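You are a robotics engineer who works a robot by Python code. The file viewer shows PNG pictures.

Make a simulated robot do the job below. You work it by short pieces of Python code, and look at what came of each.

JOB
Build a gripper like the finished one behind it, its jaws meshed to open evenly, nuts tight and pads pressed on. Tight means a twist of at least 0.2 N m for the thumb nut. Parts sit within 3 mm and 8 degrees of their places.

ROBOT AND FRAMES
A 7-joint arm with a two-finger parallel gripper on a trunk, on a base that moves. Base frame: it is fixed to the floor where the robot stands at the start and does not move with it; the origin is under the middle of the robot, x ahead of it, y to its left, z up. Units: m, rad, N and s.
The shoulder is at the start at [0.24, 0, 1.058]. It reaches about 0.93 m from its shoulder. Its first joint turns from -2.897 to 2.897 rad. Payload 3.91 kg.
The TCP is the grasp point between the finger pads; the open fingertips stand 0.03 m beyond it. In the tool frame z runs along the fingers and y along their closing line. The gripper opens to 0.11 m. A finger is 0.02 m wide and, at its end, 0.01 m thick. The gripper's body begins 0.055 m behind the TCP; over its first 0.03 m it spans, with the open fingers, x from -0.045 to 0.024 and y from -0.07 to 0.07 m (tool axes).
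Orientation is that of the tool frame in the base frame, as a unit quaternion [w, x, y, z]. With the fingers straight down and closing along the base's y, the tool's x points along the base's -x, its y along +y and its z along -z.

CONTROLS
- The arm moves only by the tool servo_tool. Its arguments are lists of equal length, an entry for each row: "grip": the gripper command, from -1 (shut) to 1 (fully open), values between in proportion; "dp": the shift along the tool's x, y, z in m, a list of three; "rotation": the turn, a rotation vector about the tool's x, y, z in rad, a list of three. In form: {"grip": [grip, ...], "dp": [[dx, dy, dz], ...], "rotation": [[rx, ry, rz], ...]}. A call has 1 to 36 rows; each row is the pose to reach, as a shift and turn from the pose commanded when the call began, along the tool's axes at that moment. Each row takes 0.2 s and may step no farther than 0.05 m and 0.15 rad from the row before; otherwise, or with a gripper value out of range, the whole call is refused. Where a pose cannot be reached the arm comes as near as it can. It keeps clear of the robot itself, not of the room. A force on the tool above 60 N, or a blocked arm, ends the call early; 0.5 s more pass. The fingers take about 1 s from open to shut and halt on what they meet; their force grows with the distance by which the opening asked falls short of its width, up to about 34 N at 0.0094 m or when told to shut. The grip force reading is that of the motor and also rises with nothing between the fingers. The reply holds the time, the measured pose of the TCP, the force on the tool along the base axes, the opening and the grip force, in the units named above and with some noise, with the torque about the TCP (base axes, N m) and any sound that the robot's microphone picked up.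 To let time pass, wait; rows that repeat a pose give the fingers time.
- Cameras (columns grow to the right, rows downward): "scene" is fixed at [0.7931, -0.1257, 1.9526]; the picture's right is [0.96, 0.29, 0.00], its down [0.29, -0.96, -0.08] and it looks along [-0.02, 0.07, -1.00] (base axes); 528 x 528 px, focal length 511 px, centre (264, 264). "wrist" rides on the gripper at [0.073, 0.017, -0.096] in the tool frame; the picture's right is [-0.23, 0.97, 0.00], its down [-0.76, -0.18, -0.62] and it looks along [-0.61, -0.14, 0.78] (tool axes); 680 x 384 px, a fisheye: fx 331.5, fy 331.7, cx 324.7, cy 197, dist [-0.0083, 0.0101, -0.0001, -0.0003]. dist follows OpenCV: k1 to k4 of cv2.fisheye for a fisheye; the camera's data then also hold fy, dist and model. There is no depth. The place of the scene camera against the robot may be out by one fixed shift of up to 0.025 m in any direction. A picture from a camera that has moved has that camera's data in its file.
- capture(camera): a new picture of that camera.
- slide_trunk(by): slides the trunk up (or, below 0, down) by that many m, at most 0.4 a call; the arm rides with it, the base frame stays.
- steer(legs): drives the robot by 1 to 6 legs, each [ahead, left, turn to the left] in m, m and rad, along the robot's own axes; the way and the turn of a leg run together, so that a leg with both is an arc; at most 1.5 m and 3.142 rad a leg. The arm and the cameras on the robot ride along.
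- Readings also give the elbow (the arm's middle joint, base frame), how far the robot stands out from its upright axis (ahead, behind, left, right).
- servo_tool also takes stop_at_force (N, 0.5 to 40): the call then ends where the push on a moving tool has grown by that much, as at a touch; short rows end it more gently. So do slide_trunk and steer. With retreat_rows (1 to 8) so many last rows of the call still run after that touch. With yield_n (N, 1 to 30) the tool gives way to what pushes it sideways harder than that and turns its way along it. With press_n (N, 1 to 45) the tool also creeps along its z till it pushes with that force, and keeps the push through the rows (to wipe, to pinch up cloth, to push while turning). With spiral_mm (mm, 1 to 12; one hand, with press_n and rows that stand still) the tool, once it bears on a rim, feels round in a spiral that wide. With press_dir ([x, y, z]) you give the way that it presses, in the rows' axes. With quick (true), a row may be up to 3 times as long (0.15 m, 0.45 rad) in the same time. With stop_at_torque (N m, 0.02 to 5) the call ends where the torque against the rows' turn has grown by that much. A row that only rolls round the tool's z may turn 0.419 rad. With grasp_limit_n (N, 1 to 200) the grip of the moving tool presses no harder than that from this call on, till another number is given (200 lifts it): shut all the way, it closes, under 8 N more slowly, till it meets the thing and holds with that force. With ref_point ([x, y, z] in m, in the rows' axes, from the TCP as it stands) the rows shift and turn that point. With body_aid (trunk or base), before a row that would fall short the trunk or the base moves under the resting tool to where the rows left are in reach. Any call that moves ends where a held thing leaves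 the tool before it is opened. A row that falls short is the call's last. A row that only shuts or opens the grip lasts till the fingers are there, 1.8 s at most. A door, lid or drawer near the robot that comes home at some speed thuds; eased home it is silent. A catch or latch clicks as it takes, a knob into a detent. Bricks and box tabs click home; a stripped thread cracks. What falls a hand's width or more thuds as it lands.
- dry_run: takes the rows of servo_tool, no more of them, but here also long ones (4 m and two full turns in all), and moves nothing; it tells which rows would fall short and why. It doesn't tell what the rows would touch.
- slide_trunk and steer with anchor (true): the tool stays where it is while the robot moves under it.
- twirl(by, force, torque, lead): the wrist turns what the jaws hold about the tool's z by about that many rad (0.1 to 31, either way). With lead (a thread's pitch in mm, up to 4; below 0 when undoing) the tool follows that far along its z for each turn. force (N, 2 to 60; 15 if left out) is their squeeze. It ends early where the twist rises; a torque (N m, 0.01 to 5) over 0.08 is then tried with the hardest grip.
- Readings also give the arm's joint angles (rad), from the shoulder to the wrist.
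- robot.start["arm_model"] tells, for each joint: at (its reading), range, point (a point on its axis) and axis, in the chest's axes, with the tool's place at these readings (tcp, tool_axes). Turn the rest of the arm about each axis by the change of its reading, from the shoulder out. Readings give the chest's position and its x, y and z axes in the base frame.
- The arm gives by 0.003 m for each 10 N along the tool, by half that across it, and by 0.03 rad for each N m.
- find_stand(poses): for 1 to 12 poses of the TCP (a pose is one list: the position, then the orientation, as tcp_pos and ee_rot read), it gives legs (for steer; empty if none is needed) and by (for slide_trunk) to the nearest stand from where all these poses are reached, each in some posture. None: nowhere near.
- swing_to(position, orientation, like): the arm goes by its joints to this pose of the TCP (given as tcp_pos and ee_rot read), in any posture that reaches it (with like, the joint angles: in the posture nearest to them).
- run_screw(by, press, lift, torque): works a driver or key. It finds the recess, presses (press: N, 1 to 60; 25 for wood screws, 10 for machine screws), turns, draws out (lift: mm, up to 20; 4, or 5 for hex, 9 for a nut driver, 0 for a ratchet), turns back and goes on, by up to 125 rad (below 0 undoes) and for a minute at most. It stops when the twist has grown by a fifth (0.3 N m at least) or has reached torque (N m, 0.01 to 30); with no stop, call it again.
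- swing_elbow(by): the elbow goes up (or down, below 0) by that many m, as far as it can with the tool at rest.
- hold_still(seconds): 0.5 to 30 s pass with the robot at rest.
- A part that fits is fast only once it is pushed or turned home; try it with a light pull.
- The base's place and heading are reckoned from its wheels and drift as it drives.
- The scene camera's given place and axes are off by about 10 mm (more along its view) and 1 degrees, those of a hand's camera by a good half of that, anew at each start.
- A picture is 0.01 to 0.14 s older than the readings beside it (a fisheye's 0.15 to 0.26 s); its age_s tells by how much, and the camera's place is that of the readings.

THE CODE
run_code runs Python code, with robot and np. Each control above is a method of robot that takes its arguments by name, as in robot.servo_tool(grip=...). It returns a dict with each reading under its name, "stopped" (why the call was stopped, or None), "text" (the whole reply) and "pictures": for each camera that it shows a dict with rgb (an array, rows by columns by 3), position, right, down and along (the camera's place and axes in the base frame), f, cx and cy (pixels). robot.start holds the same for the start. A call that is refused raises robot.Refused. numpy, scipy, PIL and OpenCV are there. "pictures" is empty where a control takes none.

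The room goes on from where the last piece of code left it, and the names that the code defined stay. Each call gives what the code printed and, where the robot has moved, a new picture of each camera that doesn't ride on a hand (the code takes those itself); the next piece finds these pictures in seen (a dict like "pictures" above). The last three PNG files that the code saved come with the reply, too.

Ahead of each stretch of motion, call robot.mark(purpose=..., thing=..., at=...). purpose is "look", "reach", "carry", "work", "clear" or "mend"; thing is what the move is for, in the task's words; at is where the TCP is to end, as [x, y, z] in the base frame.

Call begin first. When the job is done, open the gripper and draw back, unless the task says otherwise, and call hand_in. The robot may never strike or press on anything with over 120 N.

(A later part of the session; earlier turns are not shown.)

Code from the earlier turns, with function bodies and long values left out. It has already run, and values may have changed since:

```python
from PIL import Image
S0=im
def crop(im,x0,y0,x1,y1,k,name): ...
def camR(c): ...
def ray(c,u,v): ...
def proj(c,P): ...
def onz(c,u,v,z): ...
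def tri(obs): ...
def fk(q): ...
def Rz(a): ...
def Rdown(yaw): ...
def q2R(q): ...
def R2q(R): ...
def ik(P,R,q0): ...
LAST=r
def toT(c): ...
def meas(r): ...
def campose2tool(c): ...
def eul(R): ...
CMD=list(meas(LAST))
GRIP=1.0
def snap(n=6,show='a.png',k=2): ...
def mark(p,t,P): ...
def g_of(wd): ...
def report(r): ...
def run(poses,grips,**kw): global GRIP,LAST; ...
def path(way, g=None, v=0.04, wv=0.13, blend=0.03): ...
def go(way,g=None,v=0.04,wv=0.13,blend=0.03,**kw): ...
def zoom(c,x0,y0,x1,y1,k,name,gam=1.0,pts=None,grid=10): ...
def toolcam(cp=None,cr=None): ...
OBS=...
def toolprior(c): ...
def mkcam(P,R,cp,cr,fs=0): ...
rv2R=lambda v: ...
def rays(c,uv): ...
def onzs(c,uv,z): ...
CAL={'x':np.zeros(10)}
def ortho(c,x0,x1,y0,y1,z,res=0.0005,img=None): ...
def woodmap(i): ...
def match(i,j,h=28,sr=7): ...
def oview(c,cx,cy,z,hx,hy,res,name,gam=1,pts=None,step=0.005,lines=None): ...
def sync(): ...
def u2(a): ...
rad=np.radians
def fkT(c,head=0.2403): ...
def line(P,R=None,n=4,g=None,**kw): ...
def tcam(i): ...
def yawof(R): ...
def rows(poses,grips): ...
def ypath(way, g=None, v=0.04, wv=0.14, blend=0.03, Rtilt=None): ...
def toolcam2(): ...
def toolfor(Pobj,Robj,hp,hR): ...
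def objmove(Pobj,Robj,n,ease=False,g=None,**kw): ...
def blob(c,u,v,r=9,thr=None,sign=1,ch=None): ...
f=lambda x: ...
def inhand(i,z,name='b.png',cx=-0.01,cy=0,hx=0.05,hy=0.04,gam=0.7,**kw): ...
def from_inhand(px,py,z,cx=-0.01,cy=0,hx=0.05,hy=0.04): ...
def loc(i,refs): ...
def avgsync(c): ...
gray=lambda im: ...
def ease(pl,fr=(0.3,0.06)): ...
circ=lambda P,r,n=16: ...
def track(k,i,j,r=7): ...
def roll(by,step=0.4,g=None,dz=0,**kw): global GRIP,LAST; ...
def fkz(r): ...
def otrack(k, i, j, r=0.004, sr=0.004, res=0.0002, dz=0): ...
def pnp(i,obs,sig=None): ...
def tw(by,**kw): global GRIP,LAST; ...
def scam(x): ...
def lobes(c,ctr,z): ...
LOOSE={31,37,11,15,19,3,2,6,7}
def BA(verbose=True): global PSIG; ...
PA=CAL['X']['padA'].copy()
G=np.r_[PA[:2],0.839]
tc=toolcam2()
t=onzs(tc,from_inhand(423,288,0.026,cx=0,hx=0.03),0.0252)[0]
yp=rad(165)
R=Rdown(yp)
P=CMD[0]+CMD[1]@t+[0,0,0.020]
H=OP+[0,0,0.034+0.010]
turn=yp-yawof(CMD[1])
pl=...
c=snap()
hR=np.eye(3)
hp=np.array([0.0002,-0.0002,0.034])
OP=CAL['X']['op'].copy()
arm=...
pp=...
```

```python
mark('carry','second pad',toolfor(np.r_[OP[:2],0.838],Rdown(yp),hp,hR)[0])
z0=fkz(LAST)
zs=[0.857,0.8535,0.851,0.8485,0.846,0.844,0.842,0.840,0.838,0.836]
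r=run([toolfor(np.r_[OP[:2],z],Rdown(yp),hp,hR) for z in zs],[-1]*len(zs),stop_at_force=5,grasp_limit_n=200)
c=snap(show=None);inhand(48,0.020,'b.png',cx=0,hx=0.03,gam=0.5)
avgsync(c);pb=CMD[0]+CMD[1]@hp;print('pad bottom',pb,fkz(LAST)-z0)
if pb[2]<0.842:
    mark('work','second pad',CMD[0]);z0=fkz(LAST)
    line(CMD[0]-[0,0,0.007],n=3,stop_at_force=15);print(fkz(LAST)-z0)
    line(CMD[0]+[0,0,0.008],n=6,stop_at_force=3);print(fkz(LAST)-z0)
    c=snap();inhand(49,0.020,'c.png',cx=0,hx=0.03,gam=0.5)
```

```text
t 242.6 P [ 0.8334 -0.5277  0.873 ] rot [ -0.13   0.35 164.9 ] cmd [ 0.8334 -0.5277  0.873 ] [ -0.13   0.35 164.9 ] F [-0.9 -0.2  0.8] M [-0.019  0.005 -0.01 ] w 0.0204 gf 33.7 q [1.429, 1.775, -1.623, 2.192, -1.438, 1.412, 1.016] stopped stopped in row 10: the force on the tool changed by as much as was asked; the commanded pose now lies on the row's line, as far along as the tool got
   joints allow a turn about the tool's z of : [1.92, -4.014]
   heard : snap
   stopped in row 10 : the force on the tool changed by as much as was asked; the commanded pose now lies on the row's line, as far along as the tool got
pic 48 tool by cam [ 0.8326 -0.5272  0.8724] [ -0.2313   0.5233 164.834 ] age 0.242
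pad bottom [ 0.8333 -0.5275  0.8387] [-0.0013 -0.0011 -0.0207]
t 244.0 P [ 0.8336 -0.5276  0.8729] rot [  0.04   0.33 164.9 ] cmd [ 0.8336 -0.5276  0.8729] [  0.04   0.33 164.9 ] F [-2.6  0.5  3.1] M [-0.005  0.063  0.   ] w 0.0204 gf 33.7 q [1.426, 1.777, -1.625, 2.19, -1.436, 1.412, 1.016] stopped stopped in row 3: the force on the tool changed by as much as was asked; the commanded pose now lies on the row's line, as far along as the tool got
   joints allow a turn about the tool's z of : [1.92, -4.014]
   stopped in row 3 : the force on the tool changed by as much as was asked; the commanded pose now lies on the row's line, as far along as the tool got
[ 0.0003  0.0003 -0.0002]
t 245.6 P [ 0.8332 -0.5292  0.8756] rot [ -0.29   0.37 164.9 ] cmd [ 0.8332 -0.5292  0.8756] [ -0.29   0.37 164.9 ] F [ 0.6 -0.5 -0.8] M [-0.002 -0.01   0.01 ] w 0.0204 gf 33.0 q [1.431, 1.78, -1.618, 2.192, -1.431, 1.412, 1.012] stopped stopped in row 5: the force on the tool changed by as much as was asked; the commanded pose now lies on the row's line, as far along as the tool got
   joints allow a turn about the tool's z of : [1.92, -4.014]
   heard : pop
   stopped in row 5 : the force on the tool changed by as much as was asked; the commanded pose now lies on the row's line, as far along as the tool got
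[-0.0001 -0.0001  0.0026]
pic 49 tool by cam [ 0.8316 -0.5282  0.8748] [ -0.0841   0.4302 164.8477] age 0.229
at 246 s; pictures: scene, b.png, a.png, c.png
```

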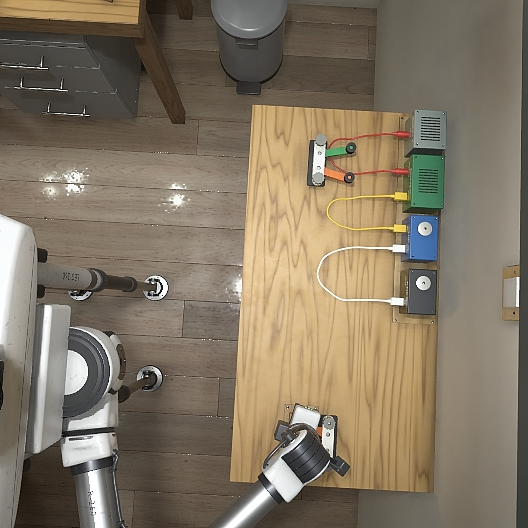

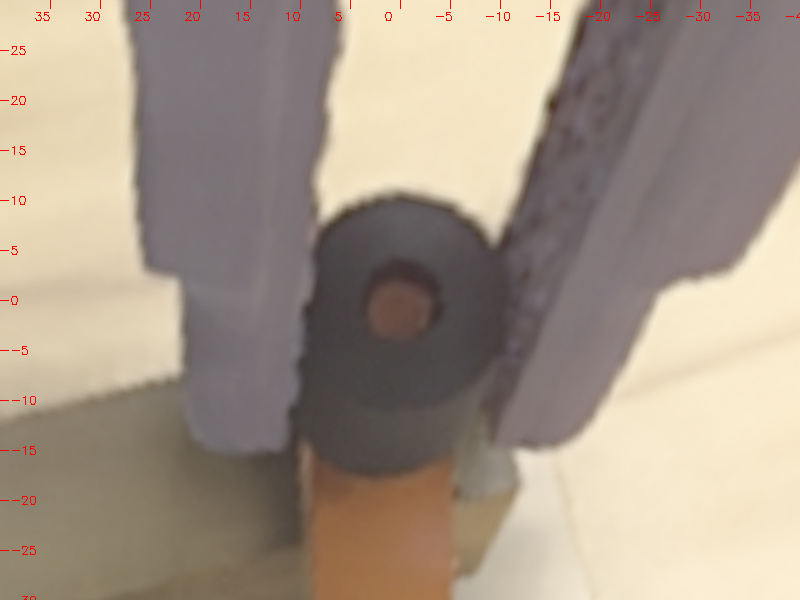

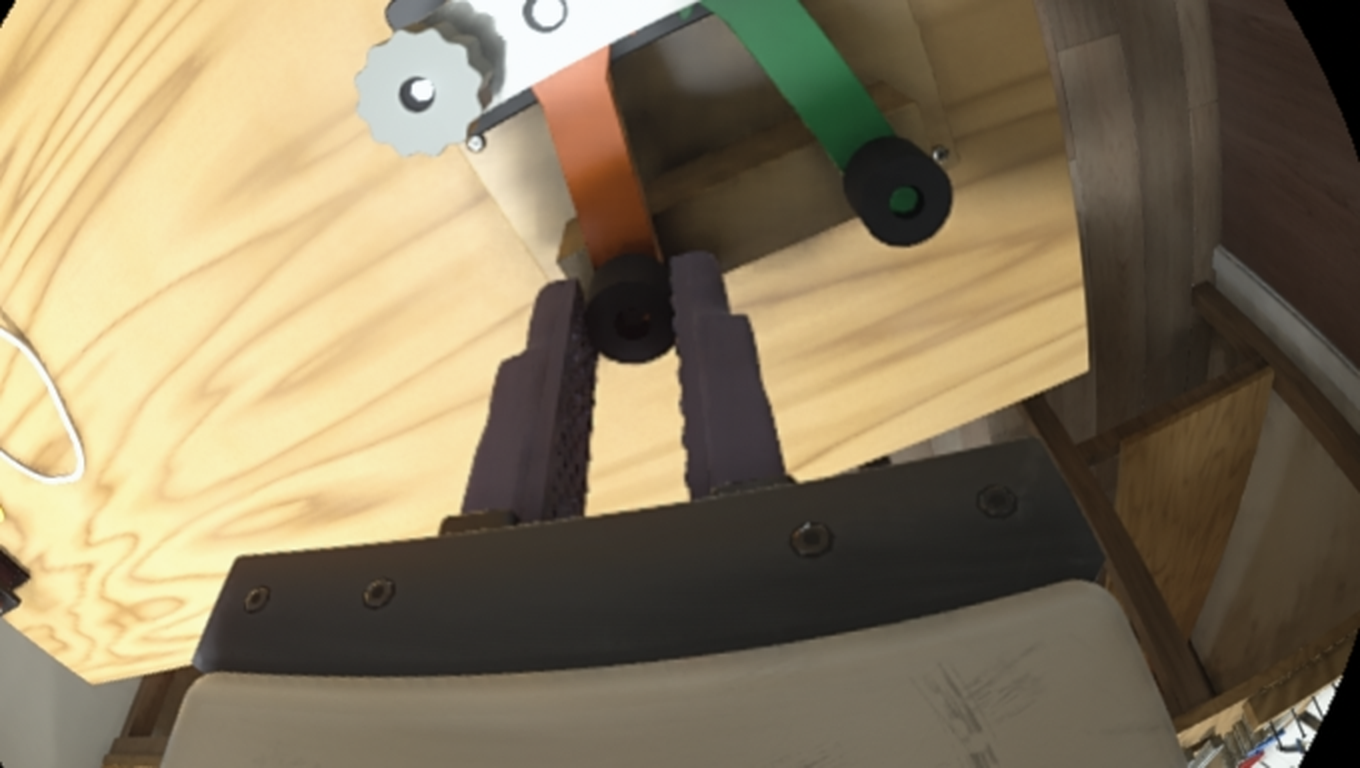

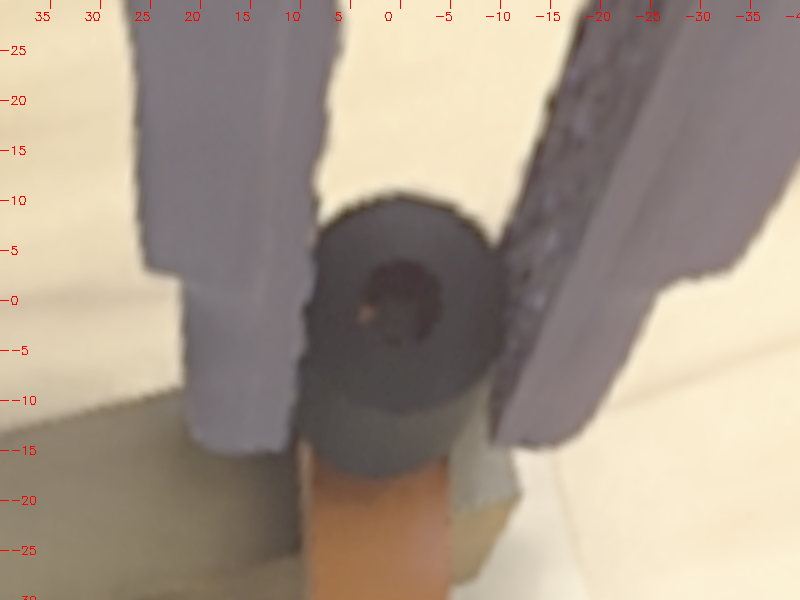

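```python
avgsync(c);R=CMD[1].copy();P0=CMD[0].copy()
mark('mend','second pad',P0+[0,0,0.012])
line(P0+[0,0,0.012],n=3)
mark('mend','second pad',np.r_[P0[:2],0.8727])
zs=[0.885,0.8825,0.880,0.878,0.876,0.874,0.872,0.870,0.868,0.866]
r=run([(np.r_[P0[:2],z],R) for z in zs],[-1]*len(zs),stop_at_force=12)
c=snap(show=None);inhand(50,0.020,'b.png',cx=0,hx=0.03,gam=0.5)
print(fkz(LAST)-z0)
```

```text
t 246.5 P [ 0.8324 -0.5282  0.8869] rot [ -0.13   0.35 164.9 ] cmd [ 0.8324 -0.5287  0.8872] [ -0.19   0.4  164.87] F [-0.4 -0.4  0.3] M [-0.024 -0.015  0.01 ] w 0.0204 gf 33.4 q [1.436, 1.796, -1.588, 2.189, -1.401, 1.428, 1.005] stopped None
   joints allow a turn about the tool's z of : [1.92, -4.014]
t 249.3 P [ 0.832  -0.5279  0.8728] rot [ -0.79   0.43 164.89] cmd [ 0.832  -0.5279  0.8728] [ -0.79   0.43 164.89] F [-1.2  1.1  2.8] M [-0.014 -0.058  0.03 ] w 0.0204 gf 33.0 q [1.433, 1.778, -1.625, 2.197, -1.443, 1.403, 1.018] stopped stopped in row 10: the force on the tool changed by as much as was asked; the commanded pose now lies on the row's line, as far along as the tool got
   joints allow a turn about the tool's z of : [1.92, -4.014]
   heard : snap
   stopped in row 10 : the force on the tool changed by as much as was asked; the commanded pose now lies on the row's line, as far along as the tool got
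pic 50 tool by cam [ 0.8313 -0.5274  0.8729] [ -0.6966   0.3313 164.8317] age 0.238
[-0.0001 -0.0003 -0.0004]
at 249 s; pictures: scene, b.png
```

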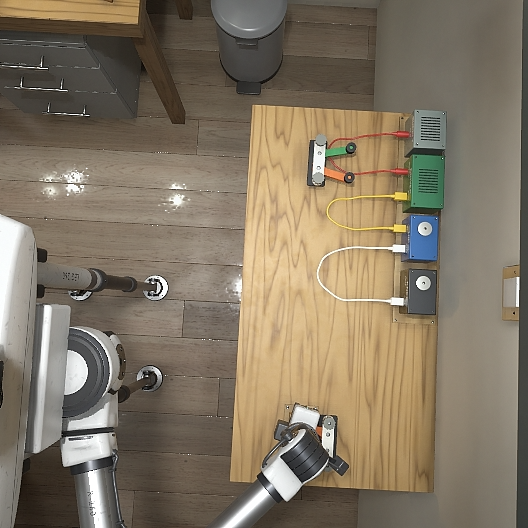

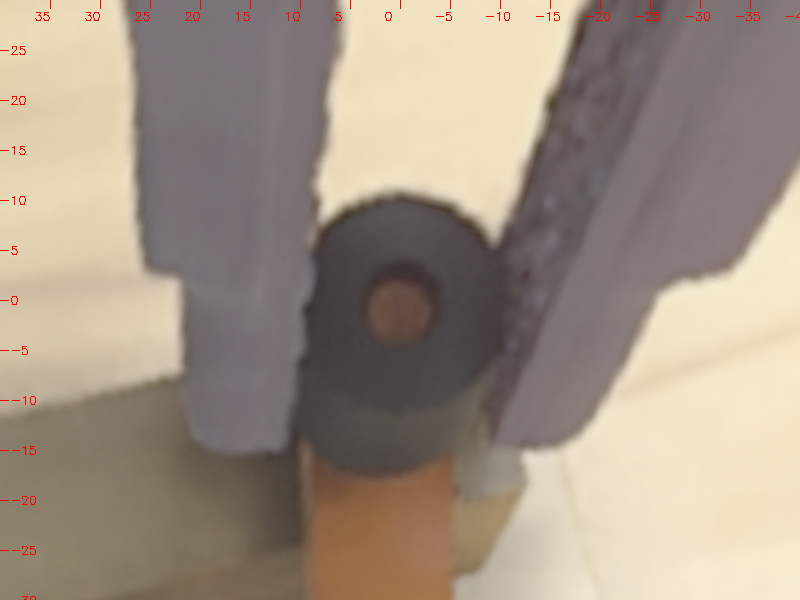

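```python
avgsync(c);mark('work','second pad',CMD[0]+[0,0,0.002])
P=CMD[0].copy();R=CMD[1].copy()
r=run([(P+[0,0,d],R) for d in (0.0007,0.0014,0.0021)],[-1]*3)
print(fkz(LAST)-z0)
c=snap(show=None);inhand(51,0.020,'b.png',cx=0,hx=0.03,gam=0.5)
```

```text
t 250.0 P [ 0.833  -0.5278  0.871 ] rot [ -0.02  -0.17 165.01] cmd [ 0.8317 -0.5277  0.875 ] [ -0.74   0.38 164.86] F [-0.2 -1.2 -0.2] M [-0.039 -0.032  0.01 ] w 0.0204 gf 33.2 q [1.431, 1.777, -1.625, 2.192, -1.431, 1.407, 1.012] stopped None
   joints allow a turn about the tool's z of : [1.92, -4.014]
[-0.0008  0.0004 -0.0003]
pic 51 tool by cam [ 0.8315 -0.5282  0.8715] [ -0.202    0.2054 164.8026] age 0.222
at 250 s; pictures: scene, b.png
```

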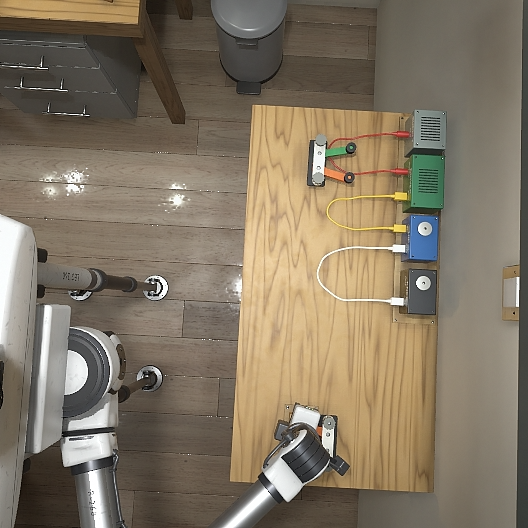

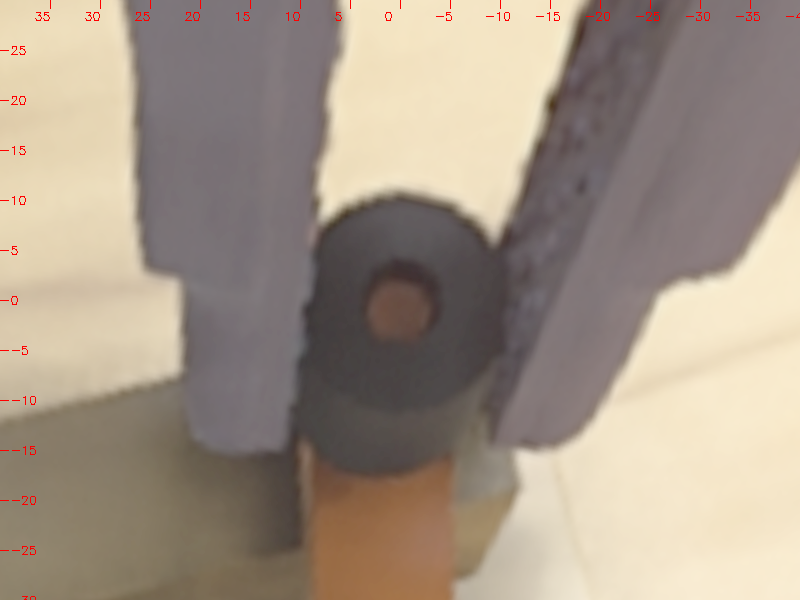

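```python
r=line(CMD[0]+[0,0,0.003],n=7,stop_at_force=2)
print(fkz(LAST)-z0)
c=snap(show=None);inhand(52,0.020,'b.png',cx=0,hx=0.03,gam=0.5)
```

```text
t 251.6 P [ 0.8333 -0.5277  0.8741] rot [  0.15  -0.18 165.01] cmd [ 0.8333 -0.5277  0.8741] [  0.15  -0.18 165.01] F [ 0.9  0.2 -0.4] M [-0.015  0.024  0.01 ] w 0.0204 gf 33.4 q [1.433, 1.778, -1.621, 2.19, -1.428, 1.408, 1.009] stopped stopped in row 5: the force on the tool changed by as much as was asked; the commanded pose now lies on the row's line, as far along as the tool got
   joints allow a turn about the tool's z of : [1.92, -4.014]
   stopped in row 5 : the force on the tool changed by as much as was asked; the commanded pose now lies on the row's line, as far along as the tool got
[-0.0003 -0.0004  0.0013]
pic 52 tool by cam [ 0.8317 -0.5276  0.8727] [  0.2506  -0.2931 164.8073] age 0.22
at 252 s; pictures: scene, b.png
```

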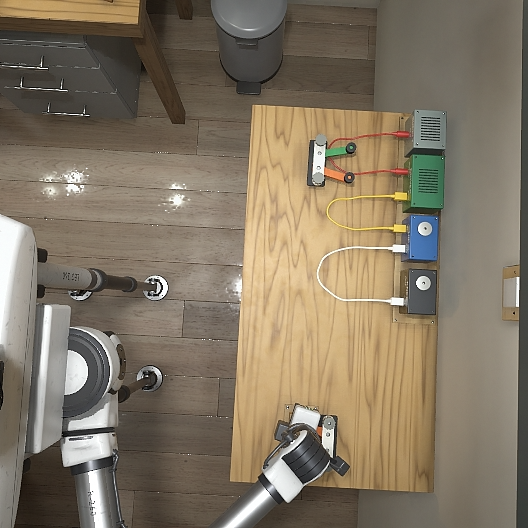

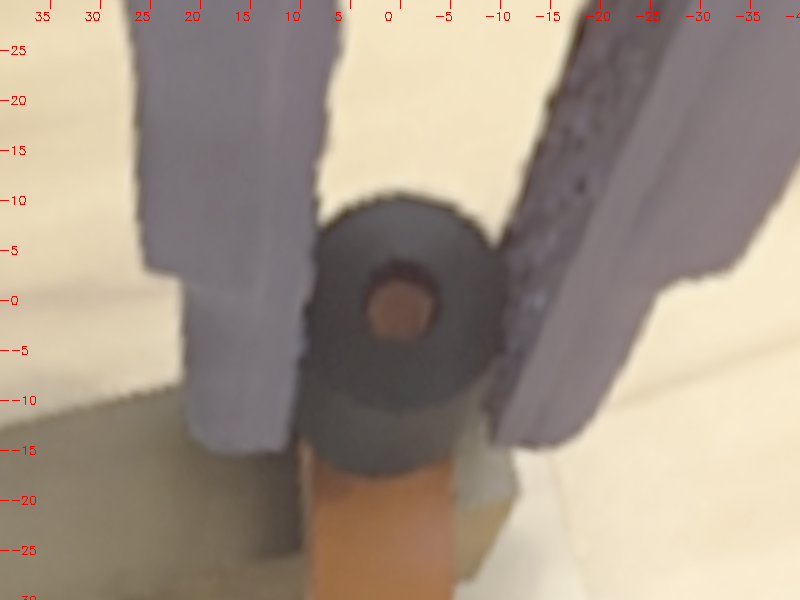

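```python
avgsync(c);E=np.array([0.87,-0.47,0.975])
mark('clear','second pad',E)
line(CMD[0]-[0,0,0.001],n=1,g=g_of(0.045))
po,gr=ease(ypath([(CMD[0]+[0,0,0.04],0),(E,rad(15))],v=0.025,blend=0.03))
gr=[GRIP]*2+[1.0]*(len(po)-2)
run(po,gr)
c=snap()
```

```text
t 252.3 P [ 0.8322 -0.5287  0.8727] rot [  0.15  -0.18 165.01] cmd [ 0.8325 -0.5276  0.8724] [  0.2   -0.24 164.91] F [0.5 0.8 0.2] M [-0.009 -0.039 -0.01 ] w 0.0456 gf 0.1 q [1.431, 1.777, -1.625, 2.19, -1.429, 1.407, 1.009] stopped None
   joints allow a turn about the tool's z of : [1.92, -4.014]
t 254.3 P [ 0.8702 -0.4694  0.9759] rot [ -0.09   0.74 179.82] cmd [ 0.87  -0.47   0.975] [  0.     0.   179.91] F [1.  0.2 0.1] M [ 0.022  0.005 -0.02 ] w 0.1095 gf 0.1 q [1.253, 1.892, -1.424, 2.059, -1.225, 1.552, 0.834] stopped None
   joints allow a turn about the tool's z of : [1.396, -3.84]
pic 53 tool by cam [ 0.8698 -0.4683  0.9751] [  0.0355   0.9285 179.7357] age 0.242
at 254 s; pictures: scene, a.png
```

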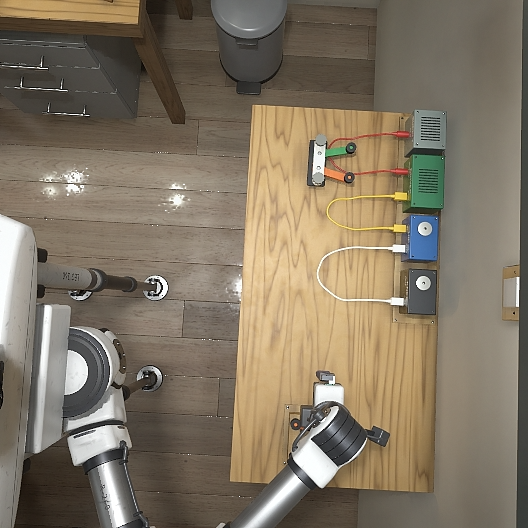

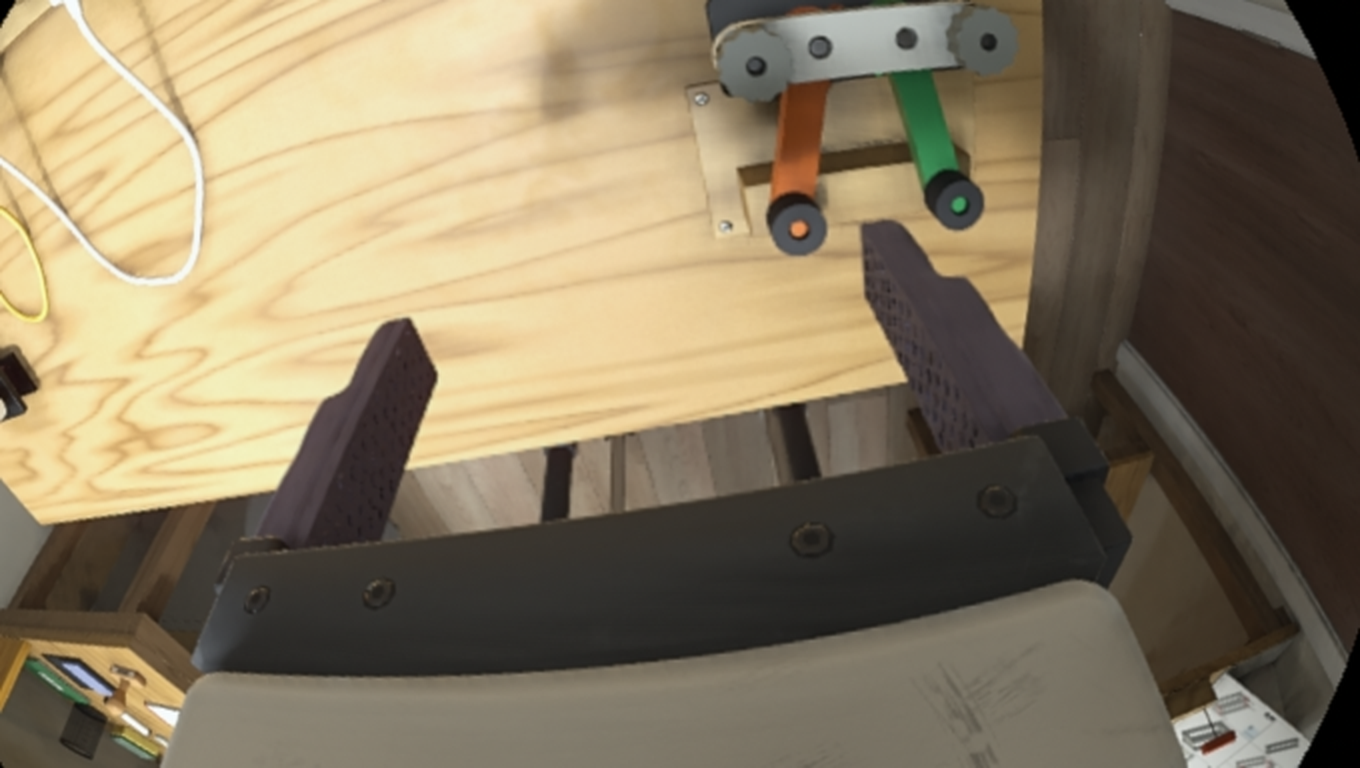

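```python
cF,P,R=pnp(53,[('sc2',(350.3,49.2)),('sc1',(362.7,113)),('p1',(409.3,23)),('p2',(452.5,18.8)),('s1',(377.3,32.3))],[2,2,3,5,5,10])
o=onzs(cF,blob(c,399,114,thr=150,ch=lambda im:im[...,0])[0],0.8503)[0];g=onzs(cF,blob(c,479.3,102,thr=110,ch=lambda im:im[...,1])[0],0.8503)[0]
p1,p2=CAL['X']['p1'],CAL['X']['p2'];e=CAL['X']['s1']-CAL['X']['s2'];e[2]=0;e/=np.linalg.norm(e);n_=np.array([-e[1],e[0],0])
print('orange',np.degrees(np.arctan2((o-p1)@e,(o-p1)@n_)),'green',np.degrees(np.arctan2(-(g-p2)@e,(g-p2)@n_)),'tips',np.linalg.norm(o-g),'model tips',np.linalg.norm(CAL['X']['mo']-CAL['X']['mg']))
a=oview(cF,0.865,-0.562,0.85,0.06,0.065,0.0002,None,0.7,step=1)[::-1,::-1]
b=oview(CAL['cams'][1],0.897,0.034,0.85,0.06,0.065,0.0002,None,0.7,step=1)
h=min(len(a),len(b));Image.fromarray(np.hstack([a[:h],b[:h]])).save('a.png')
now=robot.capture(camera='scene')['pictures']['scene']['rgb']
Image.fromarray(np.hstack([S0[95:335,235:460],now[95:335,235:460]])).resize((1350,720),Image.LANCZOS).save('b.png')
```

```text
pnp [-0.39 -2.33 -2.08 -3.13  3.39  0.03] res [ 0.4 -0.1 -0.1  0.2  0.4  0.4 -0.3 -0.2 -0.2 -0.2]
orange 14.326937894621825 green 14.507607319108827 tips 0.0675466595716668 model tips 0.06652101161019287
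at 254 s; pictures: a.png, b.png
```

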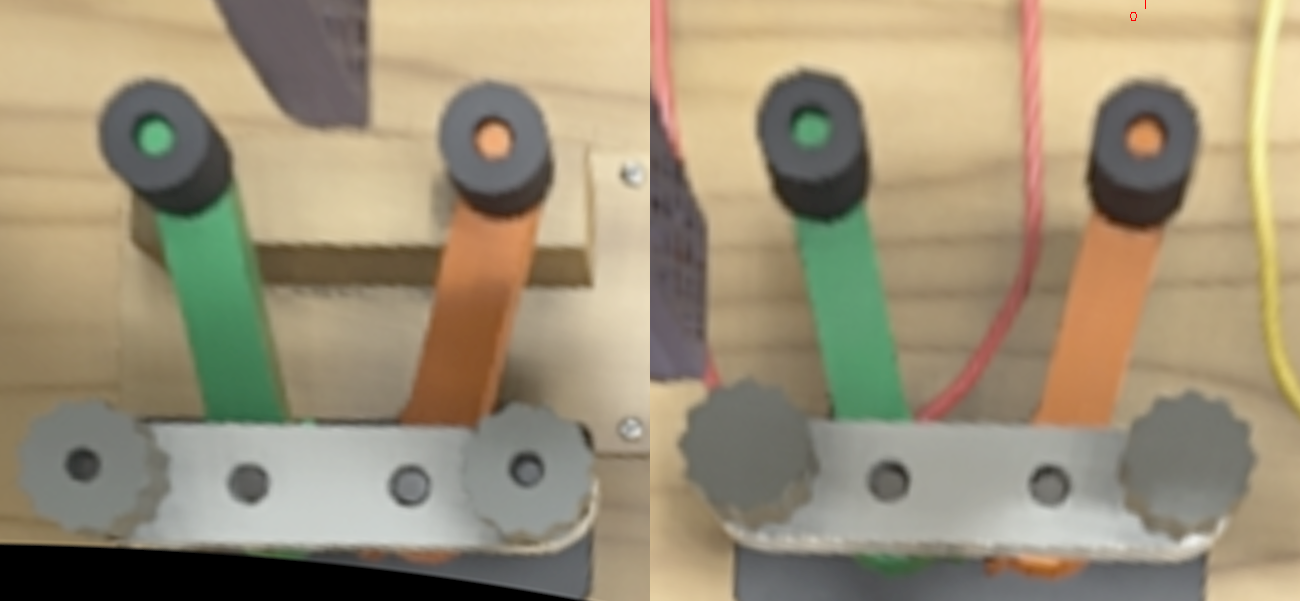

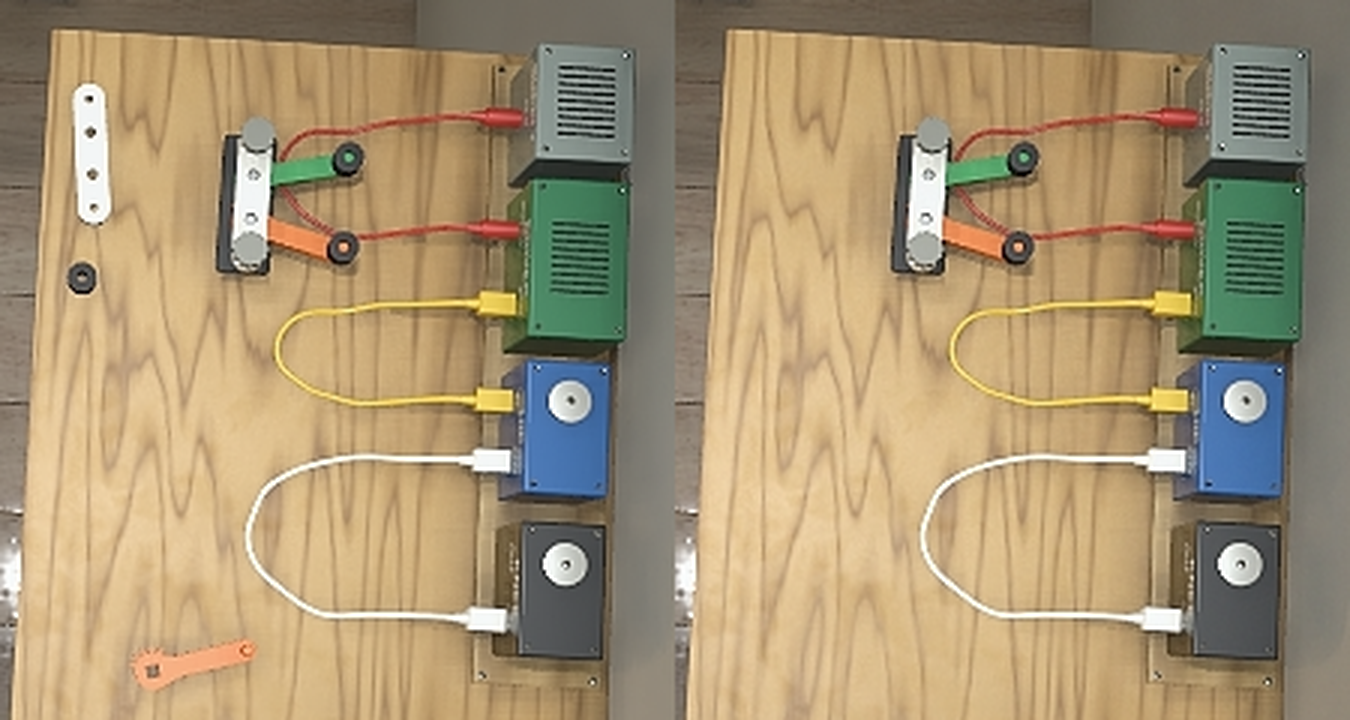

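Request:
hand_in()

```text
Handed in.
```

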